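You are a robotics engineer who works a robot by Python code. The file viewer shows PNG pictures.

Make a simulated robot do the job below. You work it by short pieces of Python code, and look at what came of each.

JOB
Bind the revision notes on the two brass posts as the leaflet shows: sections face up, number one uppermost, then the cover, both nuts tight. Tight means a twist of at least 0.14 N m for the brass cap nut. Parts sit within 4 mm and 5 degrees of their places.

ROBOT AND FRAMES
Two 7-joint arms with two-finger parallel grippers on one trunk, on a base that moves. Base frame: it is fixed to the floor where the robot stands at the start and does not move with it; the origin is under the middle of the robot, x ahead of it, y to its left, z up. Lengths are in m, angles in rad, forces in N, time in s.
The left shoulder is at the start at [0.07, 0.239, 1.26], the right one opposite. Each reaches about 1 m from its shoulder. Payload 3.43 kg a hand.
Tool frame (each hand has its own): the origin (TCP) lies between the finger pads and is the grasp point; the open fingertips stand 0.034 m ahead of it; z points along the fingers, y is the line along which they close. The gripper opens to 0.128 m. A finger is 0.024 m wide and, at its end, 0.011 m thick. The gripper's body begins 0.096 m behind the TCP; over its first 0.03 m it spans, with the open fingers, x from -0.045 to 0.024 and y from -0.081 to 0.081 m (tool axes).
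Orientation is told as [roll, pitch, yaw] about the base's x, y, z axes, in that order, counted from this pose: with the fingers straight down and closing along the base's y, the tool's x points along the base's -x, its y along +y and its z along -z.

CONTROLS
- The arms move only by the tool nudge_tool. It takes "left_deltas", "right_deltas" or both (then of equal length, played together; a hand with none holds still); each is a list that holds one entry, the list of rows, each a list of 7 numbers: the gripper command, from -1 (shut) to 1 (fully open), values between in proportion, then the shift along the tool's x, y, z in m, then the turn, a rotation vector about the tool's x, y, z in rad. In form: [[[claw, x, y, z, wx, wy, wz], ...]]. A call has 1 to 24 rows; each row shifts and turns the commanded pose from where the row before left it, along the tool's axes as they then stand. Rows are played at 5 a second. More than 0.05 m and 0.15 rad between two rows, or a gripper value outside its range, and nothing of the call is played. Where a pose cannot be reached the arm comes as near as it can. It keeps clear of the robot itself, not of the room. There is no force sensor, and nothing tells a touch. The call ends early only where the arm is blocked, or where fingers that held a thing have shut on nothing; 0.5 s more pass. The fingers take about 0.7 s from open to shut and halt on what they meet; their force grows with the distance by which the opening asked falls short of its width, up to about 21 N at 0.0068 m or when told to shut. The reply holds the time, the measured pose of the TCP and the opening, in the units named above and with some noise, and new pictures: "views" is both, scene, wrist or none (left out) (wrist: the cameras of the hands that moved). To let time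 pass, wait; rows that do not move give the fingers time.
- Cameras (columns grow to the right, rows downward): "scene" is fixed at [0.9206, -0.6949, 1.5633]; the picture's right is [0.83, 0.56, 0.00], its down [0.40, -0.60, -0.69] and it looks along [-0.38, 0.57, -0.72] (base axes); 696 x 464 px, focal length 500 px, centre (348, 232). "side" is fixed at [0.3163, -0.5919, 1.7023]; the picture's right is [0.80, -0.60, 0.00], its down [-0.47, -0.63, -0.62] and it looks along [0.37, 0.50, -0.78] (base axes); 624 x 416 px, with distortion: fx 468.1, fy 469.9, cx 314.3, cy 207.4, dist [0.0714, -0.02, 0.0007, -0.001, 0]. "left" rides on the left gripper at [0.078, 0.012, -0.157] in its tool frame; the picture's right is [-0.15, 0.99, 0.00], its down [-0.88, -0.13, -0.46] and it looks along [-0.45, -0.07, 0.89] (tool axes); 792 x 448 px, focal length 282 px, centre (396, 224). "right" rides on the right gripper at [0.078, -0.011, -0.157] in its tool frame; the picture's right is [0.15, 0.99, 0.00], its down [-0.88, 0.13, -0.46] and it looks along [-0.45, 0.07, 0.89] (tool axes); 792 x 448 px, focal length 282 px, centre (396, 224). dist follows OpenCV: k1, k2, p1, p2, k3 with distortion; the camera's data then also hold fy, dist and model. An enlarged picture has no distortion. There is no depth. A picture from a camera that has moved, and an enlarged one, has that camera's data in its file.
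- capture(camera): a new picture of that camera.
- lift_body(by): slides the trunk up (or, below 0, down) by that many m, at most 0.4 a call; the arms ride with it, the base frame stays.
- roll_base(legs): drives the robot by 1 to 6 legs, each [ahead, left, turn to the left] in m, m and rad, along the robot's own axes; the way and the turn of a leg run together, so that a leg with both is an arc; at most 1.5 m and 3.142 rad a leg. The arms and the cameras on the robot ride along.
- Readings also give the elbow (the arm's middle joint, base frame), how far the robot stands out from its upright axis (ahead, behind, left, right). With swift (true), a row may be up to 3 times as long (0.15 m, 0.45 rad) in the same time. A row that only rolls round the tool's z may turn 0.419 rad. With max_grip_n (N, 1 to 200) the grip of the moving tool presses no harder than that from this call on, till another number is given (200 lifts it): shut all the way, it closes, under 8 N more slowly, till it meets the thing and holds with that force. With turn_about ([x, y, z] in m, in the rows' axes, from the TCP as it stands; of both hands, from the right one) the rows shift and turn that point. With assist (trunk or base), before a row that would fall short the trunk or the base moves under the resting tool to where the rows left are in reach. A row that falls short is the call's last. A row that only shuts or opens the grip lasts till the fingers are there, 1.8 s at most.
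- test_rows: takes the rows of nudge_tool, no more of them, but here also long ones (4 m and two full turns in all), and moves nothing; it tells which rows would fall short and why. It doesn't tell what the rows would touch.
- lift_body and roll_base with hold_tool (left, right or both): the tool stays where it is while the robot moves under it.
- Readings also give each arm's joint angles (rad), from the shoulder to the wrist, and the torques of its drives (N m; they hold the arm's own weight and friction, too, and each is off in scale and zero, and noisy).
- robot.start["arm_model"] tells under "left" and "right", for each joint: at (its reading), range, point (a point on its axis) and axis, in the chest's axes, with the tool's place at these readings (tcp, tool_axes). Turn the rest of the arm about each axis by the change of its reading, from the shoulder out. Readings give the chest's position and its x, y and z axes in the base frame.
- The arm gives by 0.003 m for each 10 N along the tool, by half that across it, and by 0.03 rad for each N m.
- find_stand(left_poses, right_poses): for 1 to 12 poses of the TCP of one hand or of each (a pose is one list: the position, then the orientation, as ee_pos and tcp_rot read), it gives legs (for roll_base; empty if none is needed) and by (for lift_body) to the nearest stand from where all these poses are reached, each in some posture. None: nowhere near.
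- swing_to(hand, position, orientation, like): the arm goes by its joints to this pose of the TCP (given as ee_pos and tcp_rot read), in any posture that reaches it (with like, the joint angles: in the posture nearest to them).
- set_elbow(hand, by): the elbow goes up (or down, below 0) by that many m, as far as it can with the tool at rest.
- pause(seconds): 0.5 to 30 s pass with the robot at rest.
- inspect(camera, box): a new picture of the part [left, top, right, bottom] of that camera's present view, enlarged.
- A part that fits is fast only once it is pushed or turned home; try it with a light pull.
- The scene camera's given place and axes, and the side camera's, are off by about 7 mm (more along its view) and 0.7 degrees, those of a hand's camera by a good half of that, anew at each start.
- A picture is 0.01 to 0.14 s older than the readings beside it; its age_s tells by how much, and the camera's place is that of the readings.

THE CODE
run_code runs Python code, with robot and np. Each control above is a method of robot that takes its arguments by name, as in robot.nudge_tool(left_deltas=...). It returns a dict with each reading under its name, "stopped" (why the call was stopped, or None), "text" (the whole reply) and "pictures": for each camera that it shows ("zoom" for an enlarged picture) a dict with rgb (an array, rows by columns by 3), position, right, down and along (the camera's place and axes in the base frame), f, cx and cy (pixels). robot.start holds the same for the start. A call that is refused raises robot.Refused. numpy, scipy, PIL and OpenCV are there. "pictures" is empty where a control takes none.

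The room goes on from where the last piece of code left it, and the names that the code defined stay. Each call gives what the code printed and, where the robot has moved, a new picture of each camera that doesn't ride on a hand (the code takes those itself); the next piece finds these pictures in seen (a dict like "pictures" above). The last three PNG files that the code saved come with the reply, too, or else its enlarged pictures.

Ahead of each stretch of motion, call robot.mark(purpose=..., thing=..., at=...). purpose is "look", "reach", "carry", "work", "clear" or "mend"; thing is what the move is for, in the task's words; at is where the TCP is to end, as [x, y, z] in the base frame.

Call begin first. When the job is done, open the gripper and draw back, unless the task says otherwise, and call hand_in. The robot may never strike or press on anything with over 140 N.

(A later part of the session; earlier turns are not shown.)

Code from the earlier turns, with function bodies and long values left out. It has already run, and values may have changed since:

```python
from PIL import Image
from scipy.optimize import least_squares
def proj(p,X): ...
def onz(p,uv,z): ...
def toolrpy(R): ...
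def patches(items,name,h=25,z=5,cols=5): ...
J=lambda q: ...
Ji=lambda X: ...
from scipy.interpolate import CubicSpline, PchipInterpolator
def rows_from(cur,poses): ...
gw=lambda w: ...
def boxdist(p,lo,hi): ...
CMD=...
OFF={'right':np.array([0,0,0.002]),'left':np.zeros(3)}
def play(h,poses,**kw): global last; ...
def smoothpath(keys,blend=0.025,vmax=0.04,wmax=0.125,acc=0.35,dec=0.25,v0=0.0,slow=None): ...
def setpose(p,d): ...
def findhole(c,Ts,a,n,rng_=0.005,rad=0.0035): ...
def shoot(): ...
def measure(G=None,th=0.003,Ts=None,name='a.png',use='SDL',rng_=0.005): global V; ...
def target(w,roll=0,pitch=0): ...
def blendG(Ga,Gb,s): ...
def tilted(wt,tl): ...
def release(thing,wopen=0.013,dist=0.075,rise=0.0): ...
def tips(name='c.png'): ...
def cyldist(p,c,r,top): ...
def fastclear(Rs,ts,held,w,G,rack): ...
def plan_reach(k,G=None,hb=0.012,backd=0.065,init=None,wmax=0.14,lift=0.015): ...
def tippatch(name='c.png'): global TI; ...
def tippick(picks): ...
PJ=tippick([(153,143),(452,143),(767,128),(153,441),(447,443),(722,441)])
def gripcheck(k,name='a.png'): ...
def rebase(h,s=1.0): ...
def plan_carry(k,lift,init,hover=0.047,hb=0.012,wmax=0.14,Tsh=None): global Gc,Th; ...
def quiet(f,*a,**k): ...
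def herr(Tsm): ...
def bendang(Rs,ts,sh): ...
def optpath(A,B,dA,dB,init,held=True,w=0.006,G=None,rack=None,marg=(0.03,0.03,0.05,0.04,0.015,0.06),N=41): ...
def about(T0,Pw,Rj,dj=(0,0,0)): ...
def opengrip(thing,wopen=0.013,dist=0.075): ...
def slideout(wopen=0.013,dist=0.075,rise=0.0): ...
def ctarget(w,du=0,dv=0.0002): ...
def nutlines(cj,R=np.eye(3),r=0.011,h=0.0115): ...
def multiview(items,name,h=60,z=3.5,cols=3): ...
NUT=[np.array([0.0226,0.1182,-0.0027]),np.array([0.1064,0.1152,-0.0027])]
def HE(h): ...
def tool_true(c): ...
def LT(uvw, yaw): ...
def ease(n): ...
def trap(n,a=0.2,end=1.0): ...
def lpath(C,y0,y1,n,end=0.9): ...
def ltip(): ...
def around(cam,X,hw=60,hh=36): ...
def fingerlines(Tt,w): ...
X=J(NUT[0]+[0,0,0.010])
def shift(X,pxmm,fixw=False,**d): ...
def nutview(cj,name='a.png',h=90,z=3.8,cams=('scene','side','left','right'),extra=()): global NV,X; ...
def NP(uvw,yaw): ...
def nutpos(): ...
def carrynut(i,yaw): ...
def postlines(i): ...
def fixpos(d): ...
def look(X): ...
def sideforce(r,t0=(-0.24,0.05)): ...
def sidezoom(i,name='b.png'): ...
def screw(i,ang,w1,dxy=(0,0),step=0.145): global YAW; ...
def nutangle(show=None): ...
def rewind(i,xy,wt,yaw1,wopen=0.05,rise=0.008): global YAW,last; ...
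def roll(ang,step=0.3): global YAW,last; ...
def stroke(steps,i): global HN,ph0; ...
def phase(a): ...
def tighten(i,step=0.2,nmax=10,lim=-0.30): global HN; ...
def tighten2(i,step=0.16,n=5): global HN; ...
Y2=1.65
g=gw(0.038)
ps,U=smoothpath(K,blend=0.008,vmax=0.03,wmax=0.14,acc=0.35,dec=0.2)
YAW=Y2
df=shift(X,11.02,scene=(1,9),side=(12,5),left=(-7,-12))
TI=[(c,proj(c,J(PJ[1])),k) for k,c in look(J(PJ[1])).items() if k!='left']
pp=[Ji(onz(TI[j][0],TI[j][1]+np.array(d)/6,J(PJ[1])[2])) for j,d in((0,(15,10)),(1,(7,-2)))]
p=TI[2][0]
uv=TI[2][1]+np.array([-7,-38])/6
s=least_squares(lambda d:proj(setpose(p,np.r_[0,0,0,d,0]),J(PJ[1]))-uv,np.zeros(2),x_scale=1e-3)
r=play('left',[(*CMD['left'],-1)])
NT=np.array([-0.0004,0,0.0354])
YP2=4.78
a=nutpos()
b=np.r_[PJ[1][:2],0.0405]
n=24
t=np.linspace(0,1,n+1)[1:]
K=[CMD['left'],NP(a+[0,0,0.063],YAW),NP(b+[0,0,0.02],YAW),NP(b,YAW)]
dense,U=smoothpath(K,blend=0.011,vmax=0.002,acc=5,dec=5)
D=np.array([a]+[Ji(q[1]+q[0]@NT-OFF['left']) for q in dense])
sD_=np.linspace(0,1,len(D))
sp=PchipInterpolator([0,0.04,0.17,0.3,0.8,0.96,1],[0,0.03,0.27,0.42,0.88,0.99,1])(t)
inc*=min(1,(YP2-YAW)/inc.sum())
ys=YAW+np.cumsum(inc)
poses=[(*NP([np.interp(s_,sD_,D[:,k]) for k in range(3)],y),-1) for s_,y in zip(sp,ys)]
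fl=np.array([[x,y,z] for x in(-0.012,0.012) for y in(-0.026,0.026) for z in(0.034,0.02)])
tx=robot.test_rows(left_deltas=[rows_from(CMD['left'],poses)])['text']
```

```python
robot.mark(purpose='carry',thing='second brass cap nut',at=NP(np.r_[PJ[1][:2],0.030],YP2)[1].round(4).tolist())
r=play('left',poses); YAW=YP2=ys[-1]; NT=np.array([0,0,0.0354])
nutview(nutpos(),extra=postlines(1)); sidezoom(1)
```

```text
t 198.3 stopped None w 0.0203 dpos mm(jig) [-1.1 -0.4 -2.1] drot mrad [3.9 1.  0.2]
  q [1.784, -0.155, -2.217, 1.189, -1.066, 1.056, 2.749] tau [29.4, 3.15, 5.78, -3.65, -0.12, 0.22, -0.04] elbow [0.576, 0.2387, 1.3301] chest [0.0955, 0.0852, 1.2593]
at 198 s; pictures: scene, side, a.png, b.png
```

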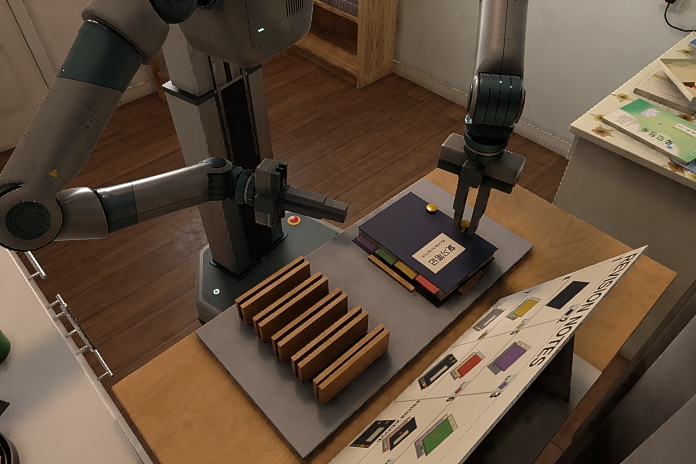

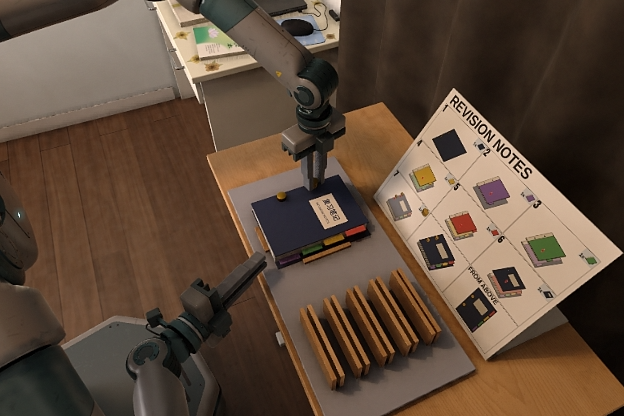

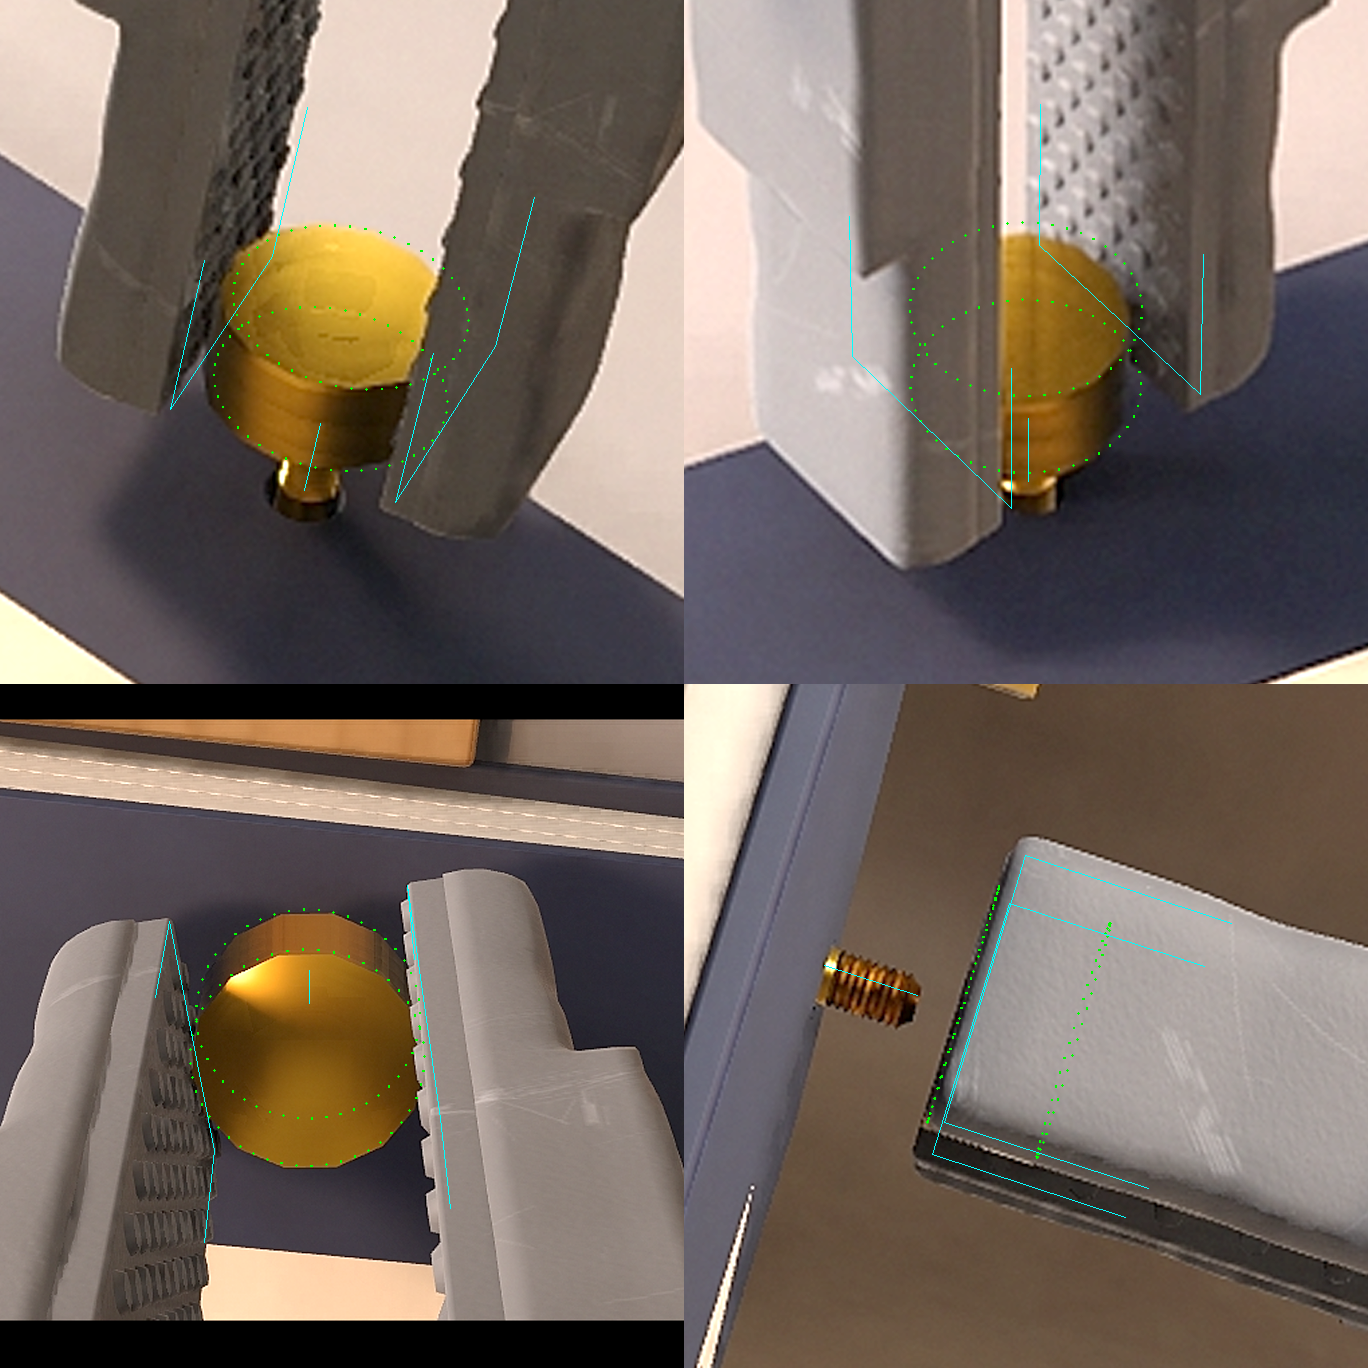

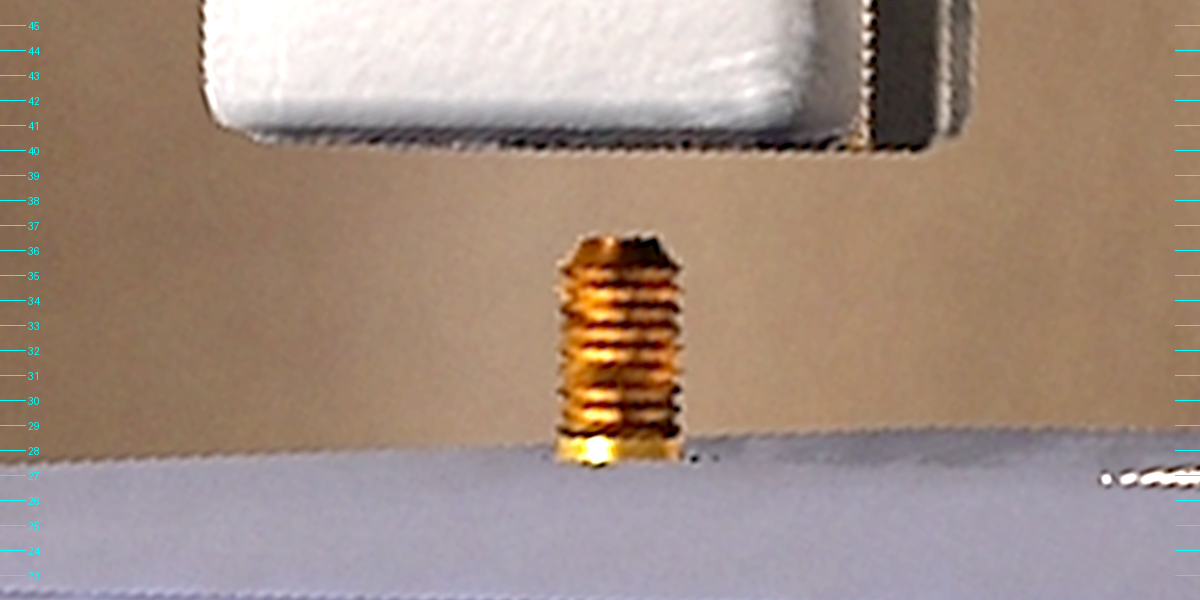

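```python
dn=shift(X,11.02,scene=(-12,0),side=(-11,12)); dfi=shift(X,11.02,scene=(-13,7),side=(-11,18))
true=nutpos()+dn; true[2]=0.0398
NT=np.array([0.0003,0,0.0340]); fixpos(true-nutpos()); print(nutpos(),PJ[1],phase(nutangle()))
r=play('left',[(*NP(np.r_[PJ[1][:2],w],YAW),-1) for w in (0.039,0.0375,0.036,0.0345,0.0335)]); sideforce(r)
nutview(nutpos(),extra=postlines(1)); sidezoom(1)
```

```text
shift mm [-1.157 -0.098 -0.877] res [-0.6  0.7 -0.2 -0.9 -0. ]
shift mm [-1.123 -0.025 -1.797] res [-0.6  0.7 -0.2 -0.9 -0. ]
[0.039 0.068 0.04 ] [0.04  0.068 0.036] [0.5  0.2  0.14]
t 199.7 stopped None w 0.0203 dpos mm(jig) [-0.4 -0.9  1.1] drot mrad [3.9 1.  0.2]
  q [1.77, -0.161, -2.22, 1.173, -1.07, 1.054, 2.742] tau [29.34, 2.82, 5.7, -3.66, -0.32, 0.05, -0.01] elbow [0.5739, 0.2347, 1.3205] chest [0.0955, 0.0852, 1.2593]
lever [[0.351, 0.075, 0.569], [-0.437, -0.105, -0.158], [-0.187, -0.142, -0.001], [-0.163, 0.215, 0.0]] push on post (u,v) N [0.3 0.2]
at 200 s; pictures: scene, side, a.png, b.png
```

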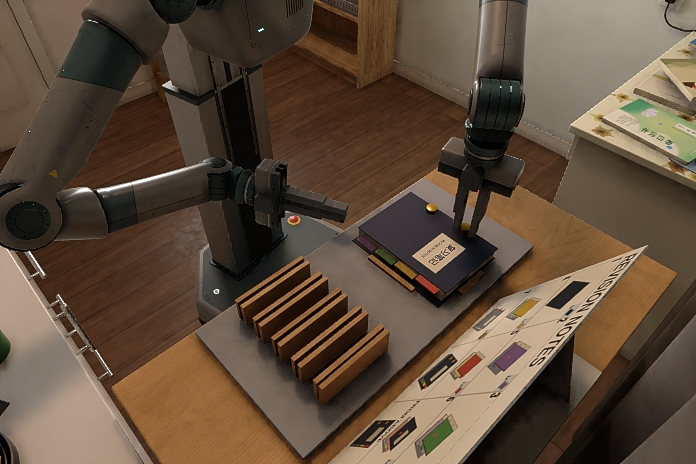

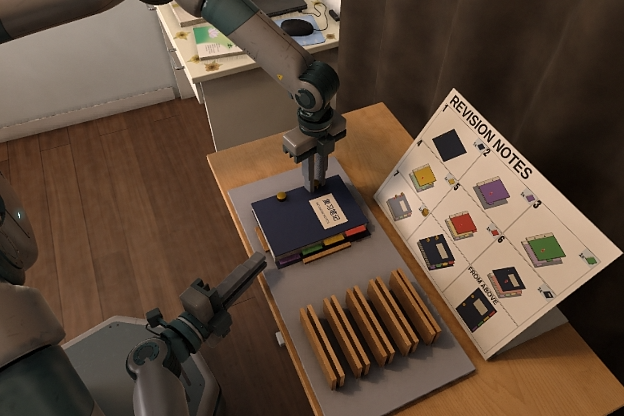

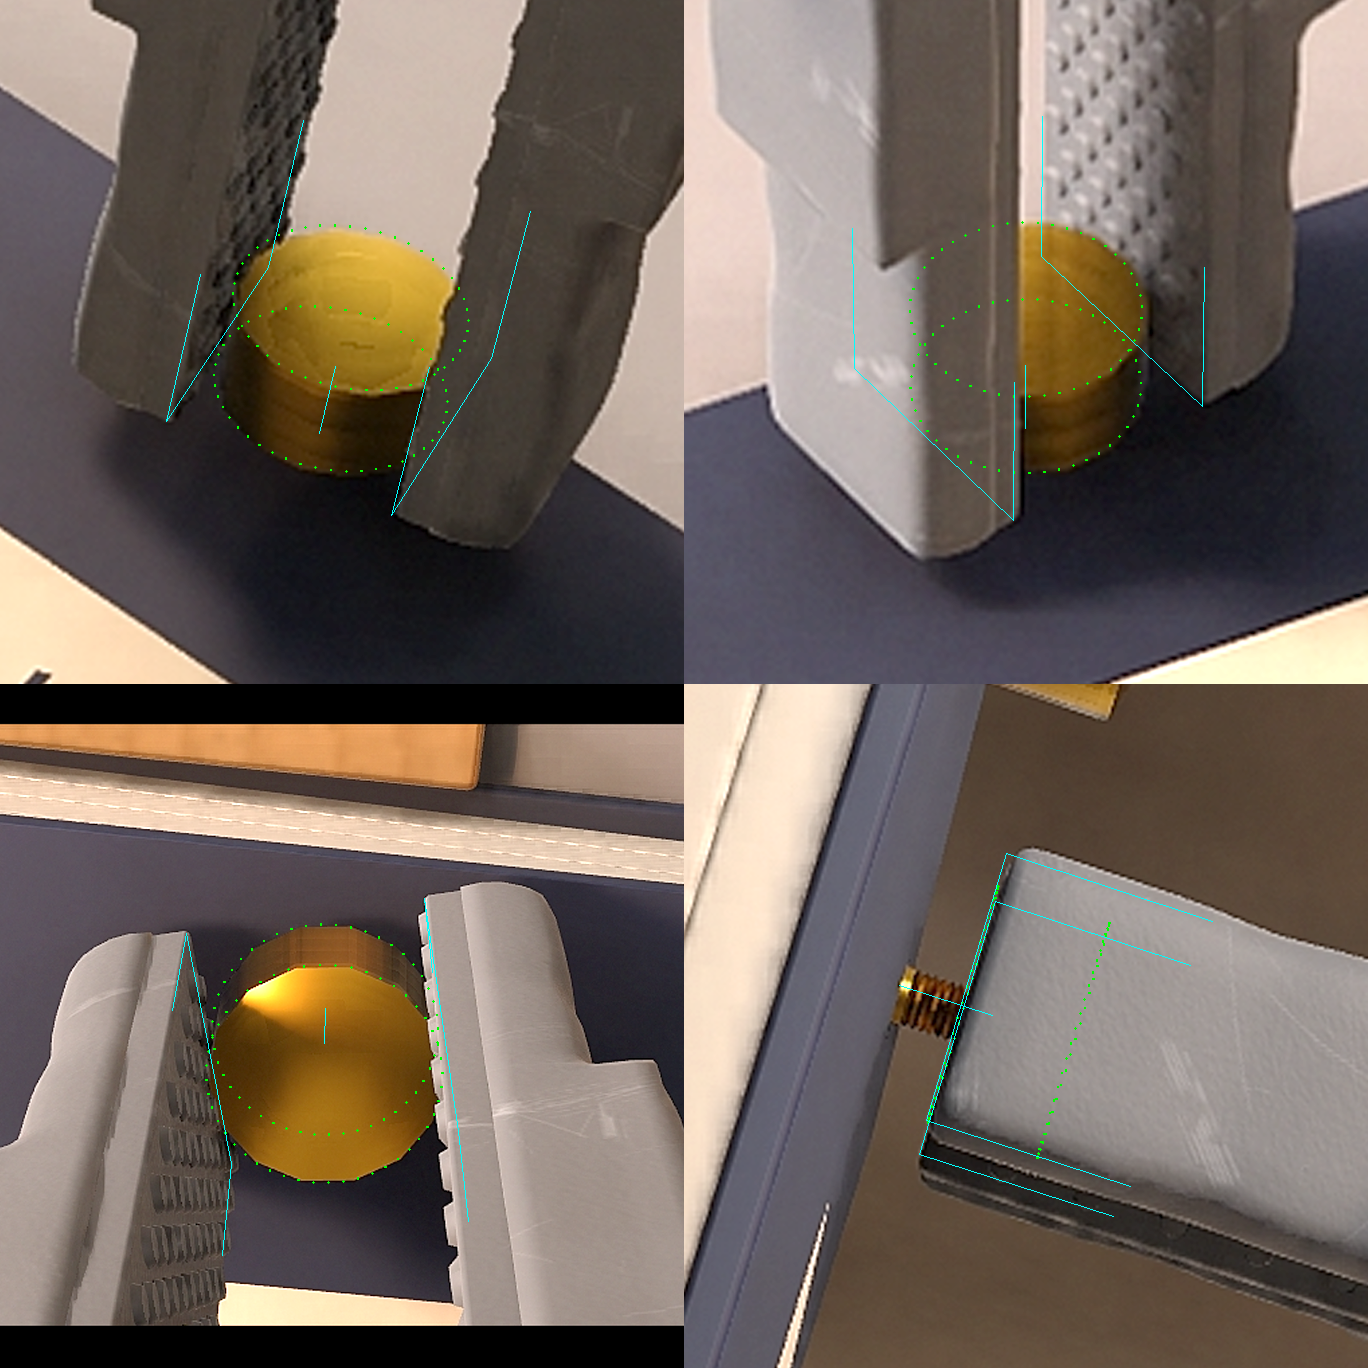

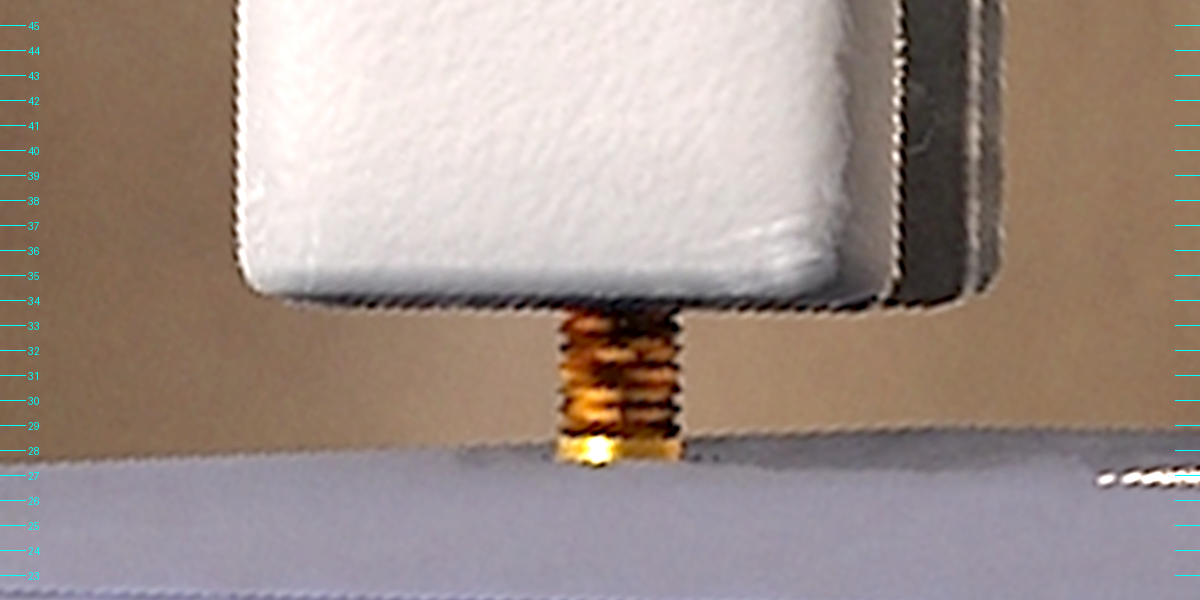

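```python
print(YAW, YP2, nutpos())
sidezoom(1,'s.png')
```

```text
4.752000000000001 4.752000000000001 [0.04  0.068 0.033]
at 200 s; pictures: s.png
```

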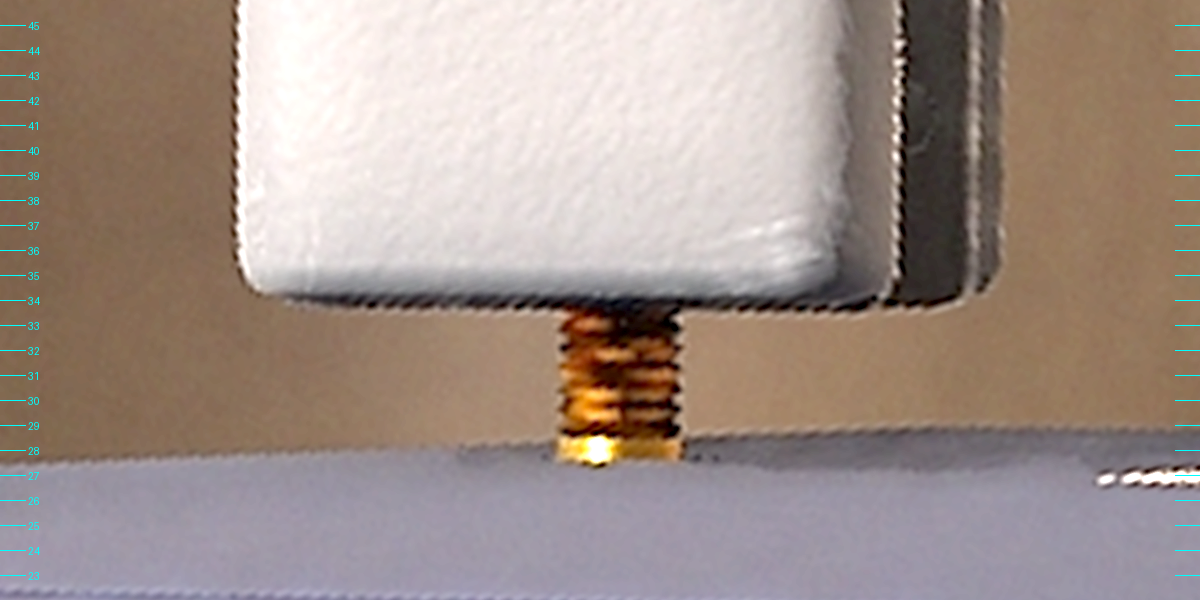

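```python
robot.mark(purpose='carry',thing='second brass cap nut',at=NP(np.r_[PJ[1][:2],0.0295],YAW)[1].tolist())
r=play('left',[(*NP(np.r_[PJ[1][:2],w],YAW),-1) for w in (0.032,0.0305,0.0293)])
sideforce(r); print(r['left_joint torques'], r['left_joint angles']); print(phase(nutangle()))
sidezoom(1,'s.png')
```

```text
t 200.6 stopped None w 0.0203 dpos mm(jig) [-0.   0.5  2.1] drot mrad [1.4 2.4 0.2]
  q [1.766, -0.161, -2.222, 1.175, -1.072, 1.051, 2.744] tau [30.01, 3.36, 5.79, -2.5, -0.1, 0.1, 0.03] elbow [0.5773, 0.2356, 1.3206] chest [0.0956, 0.0852, 1.2593]
lever [[0.354, 0.076, 0.567], [-0.438, -0.105, -0.156], [-0.187, -0.142, -0.0], [-0.163, 0.215, 0.001]] push on post (u,v) N [-0.6 -0.2]
[30.01, 3.36, 5.79, -2.5, -0.1, 0.1, 0.03] [1.766, -0.161, -2.222, 1.175, -1.072, 1.051, 2.744]
[0.5  0.2  0.14]
at 201 s; pictures: scene, side, s.png
```

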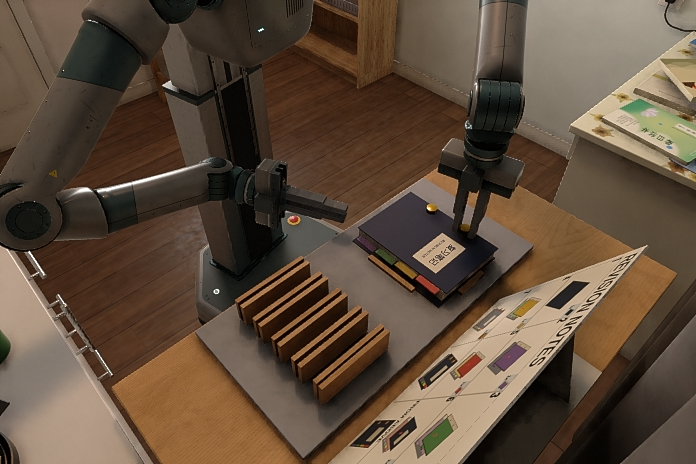

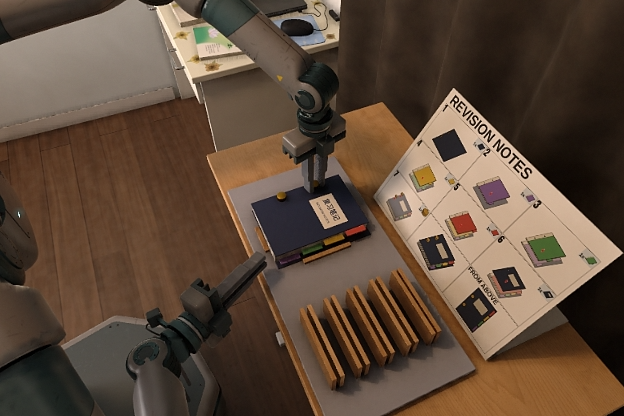

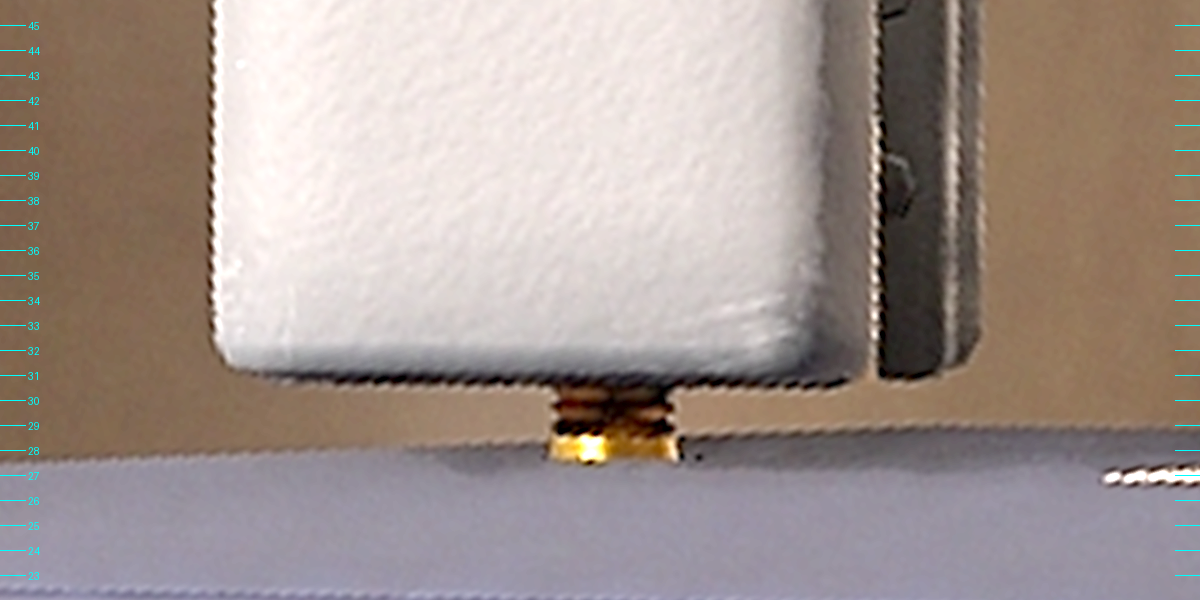

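```python
robot.mark(purpose='work',thing='second brass cap nut',at=CMD['left'][1].tolist())
print(stroke([5.6],1))
```

```text
[0.5  0.2  0.14]
t 205.1 stopped None w 0.0203 dpos mm(jig) [0.1 1.  0.9] drot mrad [ 0.8 -0.6  6. ]
  q [1.564, -0.059, -1.84, 1.176, -1.475, 1.318, -2.759] tau [30.89, -1.04, 9.49, -0.2, -0.05, -0.21, -0.06] elbow [0.5861, 0.2696, 1.2477] chest [0.0958, 0.0857, 1.2589]
lever [[0.354, 0.076, 0.569], [-0.342, -0.211, -0.041], [-0.222, -0.139, -0.001], [-0.143, 0.229, -0.0]] push on post (u,v) N [-0.1 -1.2]
[0.5  0.2  0.14]
False
at 205 s; pictures: scene, side, a.png, b.png
```

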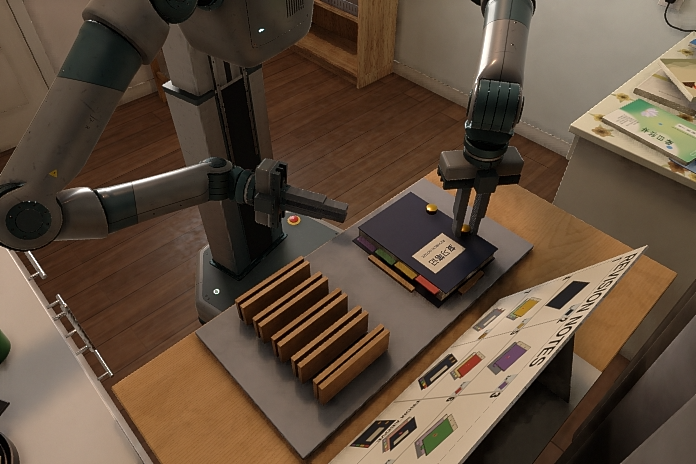

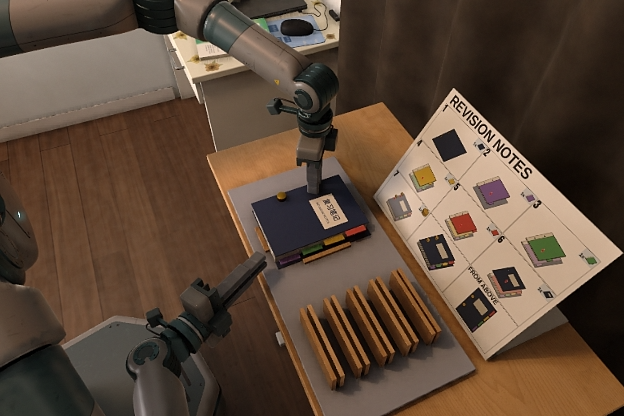

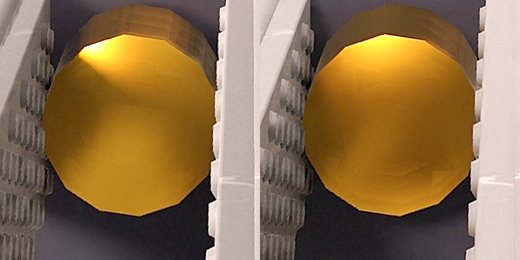

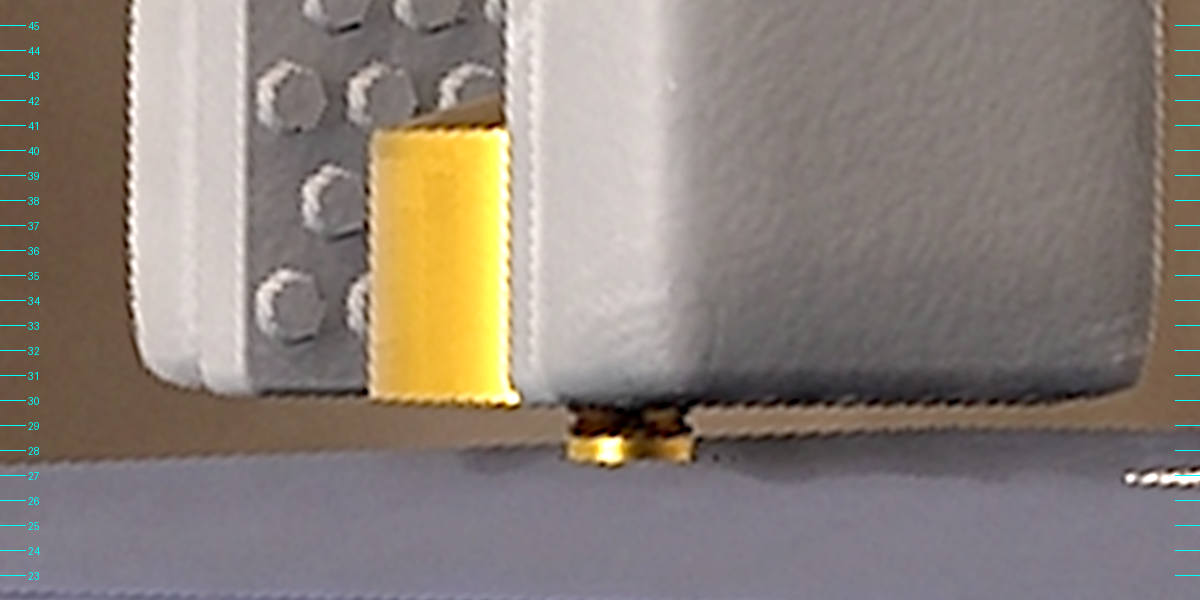

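```python
XY1=PJ[1][:2]+np.array([0,0.0005]); TOT=5.6
robot.mark(purpose='reach',thing='second brass cap nut',at=LT(np.r_[XY1,0.032],YP2)[1].tolist())
r=rewind(1,XY1,0.032,YP2)
print(phase(nutangle())); Image.fromarray(nutangle()).resize((300,300)).save('a.png'); sidezoom(1)
```

```text
20 every row is in reach
t 209.9 stopped None w 0.0321 dpos mm(jig) [-1.3  1.4  1.9] drot mrad [1.4 2.4 3.2]
  q [1.766, -0.157, -2.217, 1.175, -1.075, 1.056, 2.745] tau [29.1, 2.68, 5.5, -3.53, -0.11, 0.06, -0.02] elbow [0.5773, 0.2372, 1.3222] chest [0.0955, 0.0853, 1.2596]
[0.5  0.2  0.34]
at 210 s; pictures: scene, side, a.png, b.png
```

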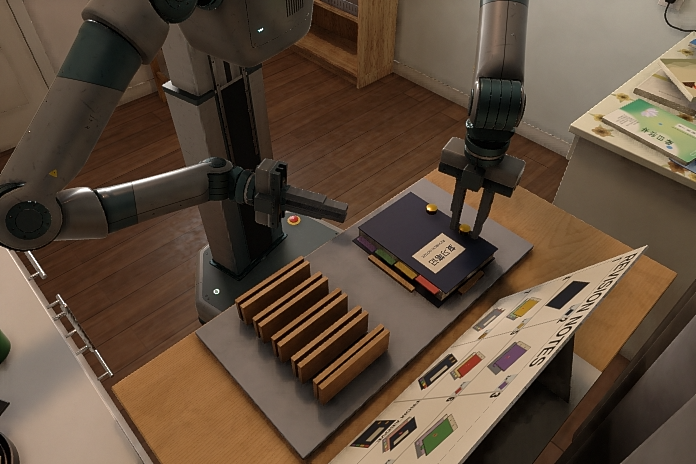

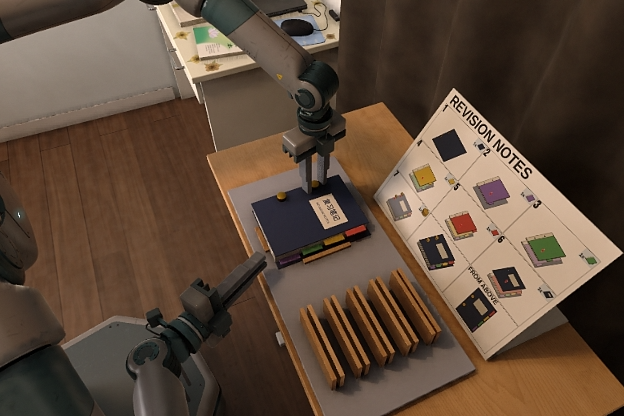

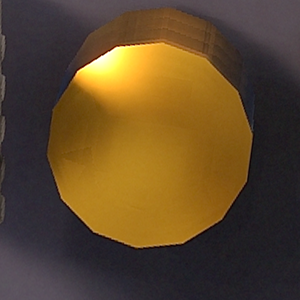

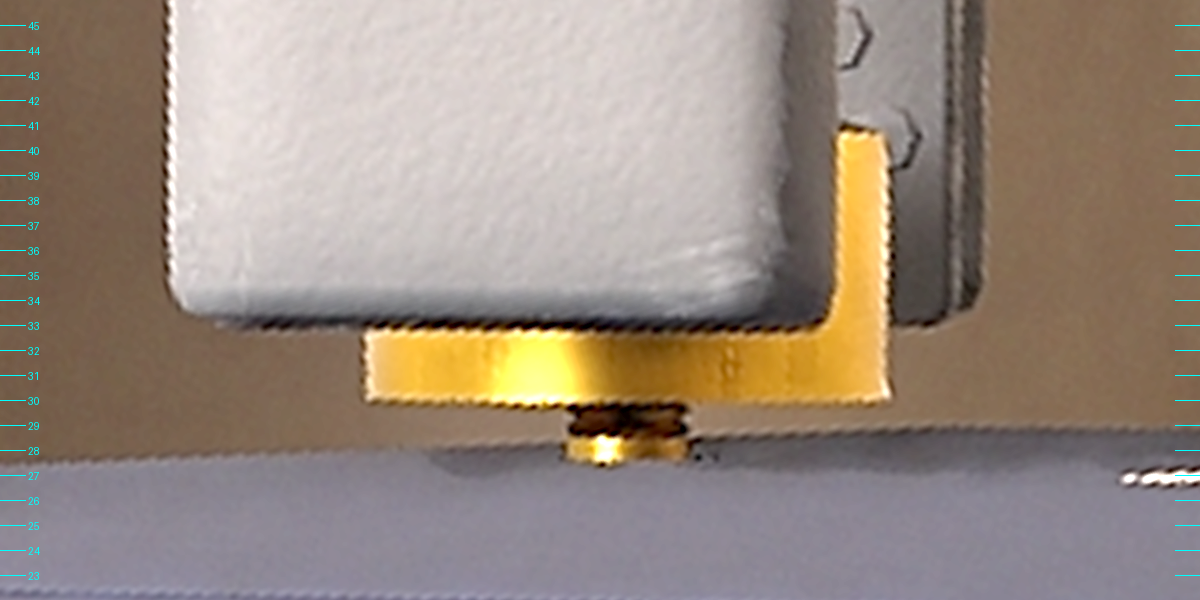

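```python
XY1=PJ[1][:2]+np.array([0.0,-0.0003])
r=play('left',[(*LT(np.r_[XY1,0.0316],YAW),-1)])
robot.mark(purpose='work',thing='second brass cap nut',at=CMD['left'][1].tolist())
print(stroke([5.65],1)); TOT+=5.65
```

```text
t 210.9 stopped None w 0.0197 dpos mm(jig) [-1.7  1.8  2. ] drot mrad [-1.9 -0.5  2.2]
  q [1.768, -0.155, -2.217, 1.18, -1.077, 1.047, 2.749] tau [29.53, 0.87, 6.7, -2.1, 0.22, -0.32, 0.02] elbow [0.5768, 0.2362, 1.3213] chest [0.0956, 0.0856, 1.2596]
[0.8  0.5  0.36]
t 215.5 stopped None w 0.0197 dpos mm(jig) [-2.1  0.5  1.1] drot mrad [0.5 2.2 4. ]
  q [1.571, -0.061, -1.85, 1.176, -1.463, 1.312, -2.813] tau [29.14, -1.4, 8.72, -0.12, 0.03, -0.39, -0.1] elbow [0.5876, 0.2735, 1.2483] chest [0.0954, 0.0864, 1.2594]
lever [[0.353, 0.076, 0.568], [-0.345, -0.208, -0.044], [-0.221, -0.139, -0.001], [-0.143, 0.229, -0.0]] push on post (u,v) N [-0.  -1.9]
[0.8  0.5  0.34]
False
at 216 s; pictures: scene, side, a.png, b.png
```

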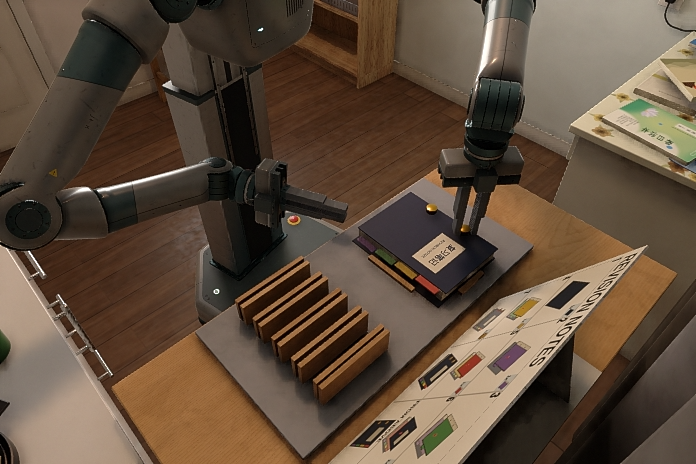

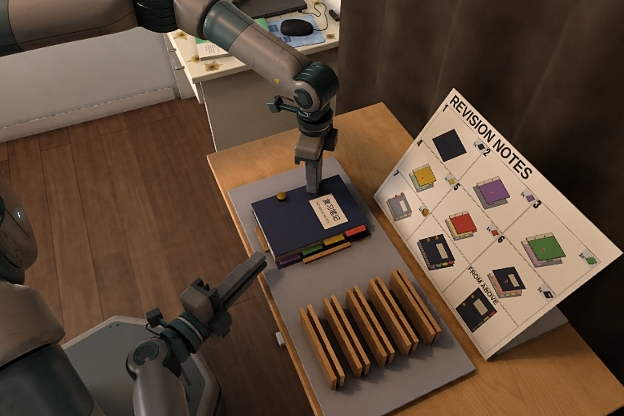

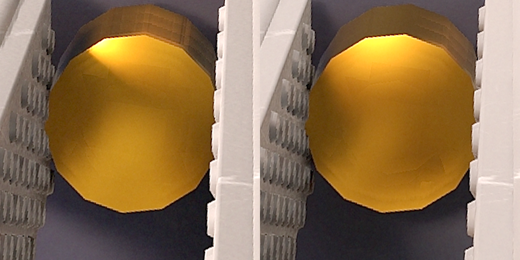

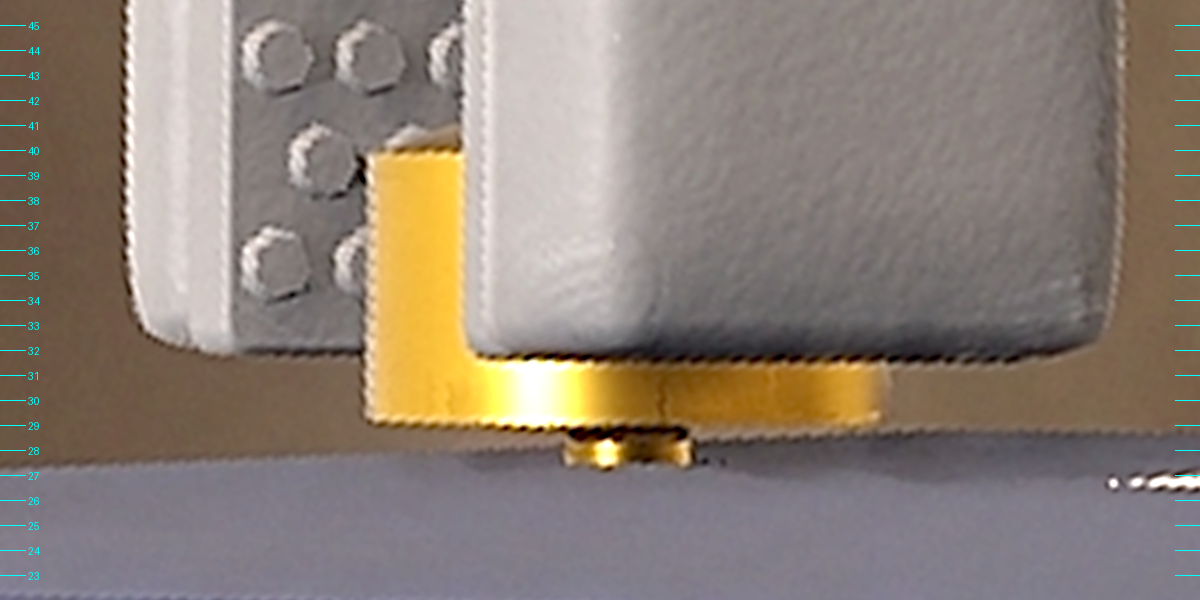

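```python
robot.mark(purpose='reach',thing='second brass cap nut',at=LT(np.r_[XY1,0.031],YP2)[1].tolist())
r=rewind(1,XY1,0.031,YP2)
ph=phase(nutangle()); print(ph); sidezoom(1,'s.png')
assert abs(ph[0]-1.2)<1.3 and abs(ph[1])<1.5 and not r['stopped']
r=play('left',[(*CMD['left'],-1)])
robot.mark(purpose='work',thing='second brass cap nut',at=CMD['left'][1].tolist())
print(stroke([5.65],1)); TOT+=5.65
```

```text
20 every row is in reach
t 220.5 stopped None w 0.0317 dpos mm(jig) [-1.8 -0.6  2.7] drot mrad [-0.7 -1.2  3.2]
  q [1.78, -0.164, -2.238, 1.187, -1.058, 1.033, 2.751] tau [29.1, 2.98, 6.11, -3.63, -0.13, 0.21, -0.06] elbow [0.5769, 0.2327, 1.3276] chest [0.0948, 0.0859, 1.2583]
[1.5  1.   0.43]
t 221.1 stopped None w 0.0198 dpos mm(jig) [-1.3 -0.8  2.4] drot mrad [-0.2 -3.2  3.2]
  q [1.78, -0.164, -2.236, 1.185, -1.058, 1.035, 2.749] tau [29.11, 3.63, 5.45, -2.15, 0.07, 0.38, 0.0] elbow [0.5742, 0.2337, 1.3241] chest [0.095, 0.0858, 1.2584]
[2.5  0.5  0.17]
t 225.7 stopped None w 0.0198 dpos mm(jig) [-0.5  0.3  1.7] drot mrad [-2.4 -4.5  1. ]
  q [1.574, -0.059, -1.852, 1.182, -1.464, 1.304, -2.812] tau [27.49, -0.49, 7.0, 1.25, 0.48, 0.42, -0.08] elbow [0.586, 0.2704, 1.2525] chest [0.0953, 0.0866, 1.2591]
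lever [[0.352, 0.076, 0.569], [-0.347, -0.208, -0.046], [-0.221, -0.138, -0.001], [-0.142, 0.229, -0.002]] push on post (u,v) N [-3.1 -0.3]
[2.5  0.5  0.17]
False
at 226 s; pictures: scene, side, s.png, a.png, b.png
```

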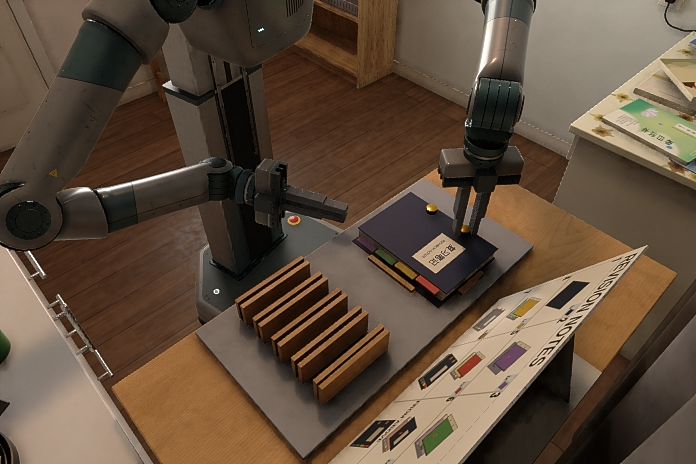

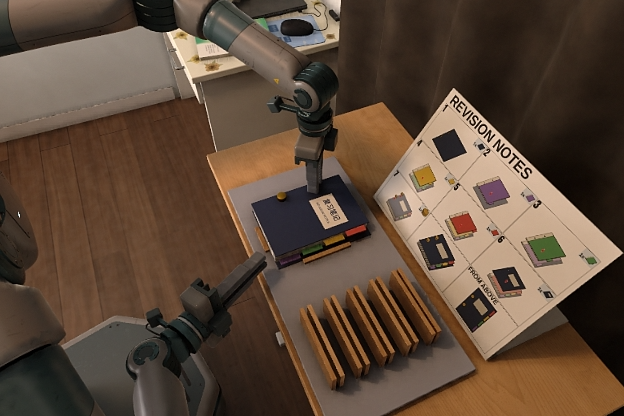

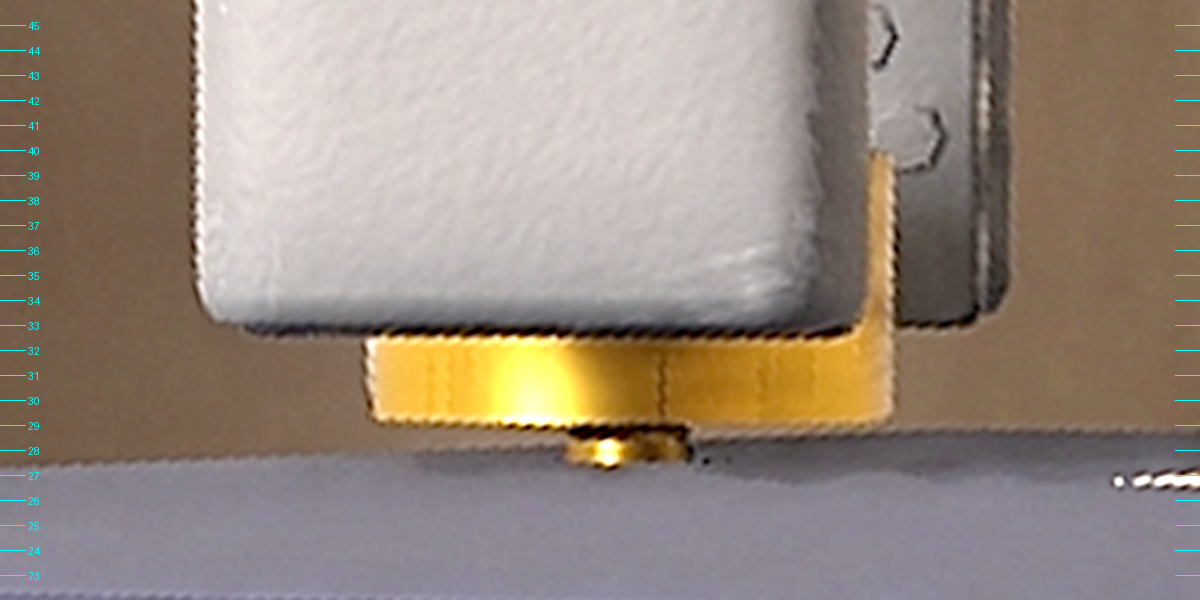

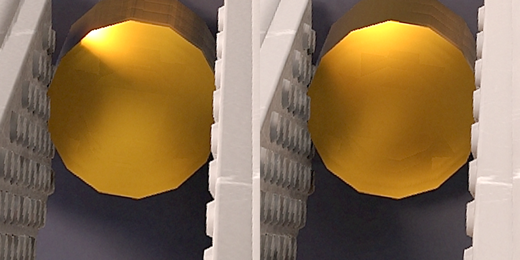

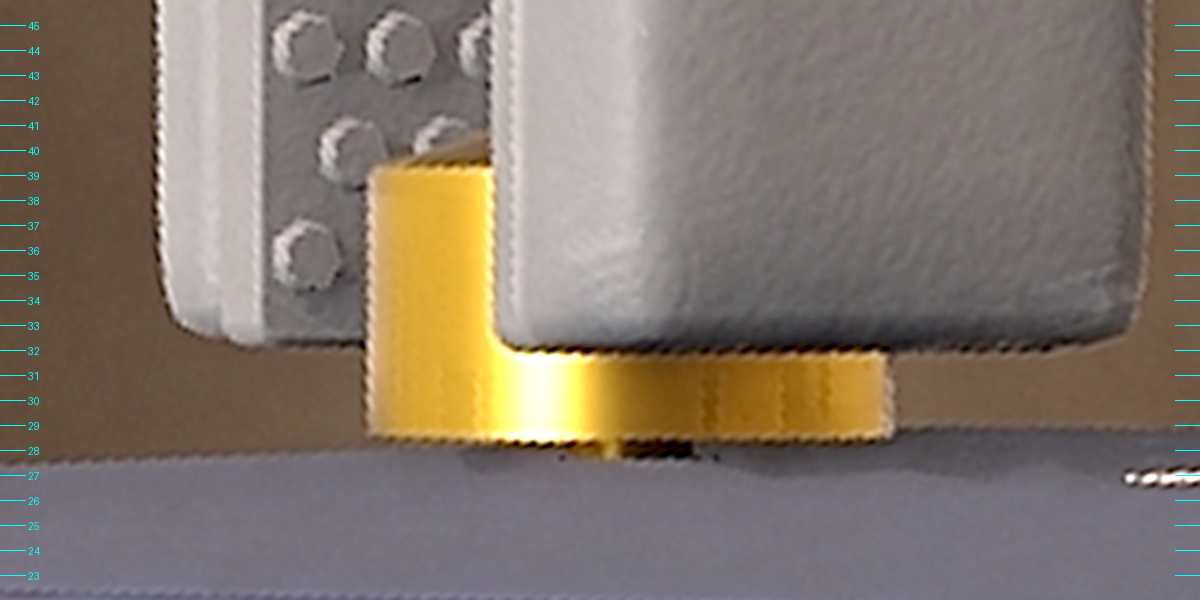

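```python
XY1=PJ[1][:2]+np.array([0.0,0.0])
robot.mark(purpose='reach',thing='second brass cap nut',at=LT(np.r_[XY1,0.030],YP2)[1].tolist())
r=rewind(1,XY1,0.030,YP2)
ph=phase(nutangle()); print(ph); sidezoom(1,'s.png')
print(Ji(np.array(r['left_ee_pos'])) if 'left_ee_pos' in r else list(r.keys()))
```

```text
20 every row is in reach
t 231.0 stopped None w 0.0316 dpos mm(jig) [ 0.7 -0.5  0.8] drot mrad [1.9 0.5 2.2]
  q [1.778, -0.173, -2.253, 1.173, -1.04, 1.028, 2.733] tau [29.65, 3.76, 5.68, -3.73, -0.21, 0.16, -0.1] elbow [0.5762, 0.2284, 1.3276] chest [0.095, 0.0863, 1.2592]
[1.1  0.   0.43]
[0.04  0.066 0.065]
at 231 s; pictures: scene, side, s.png
```

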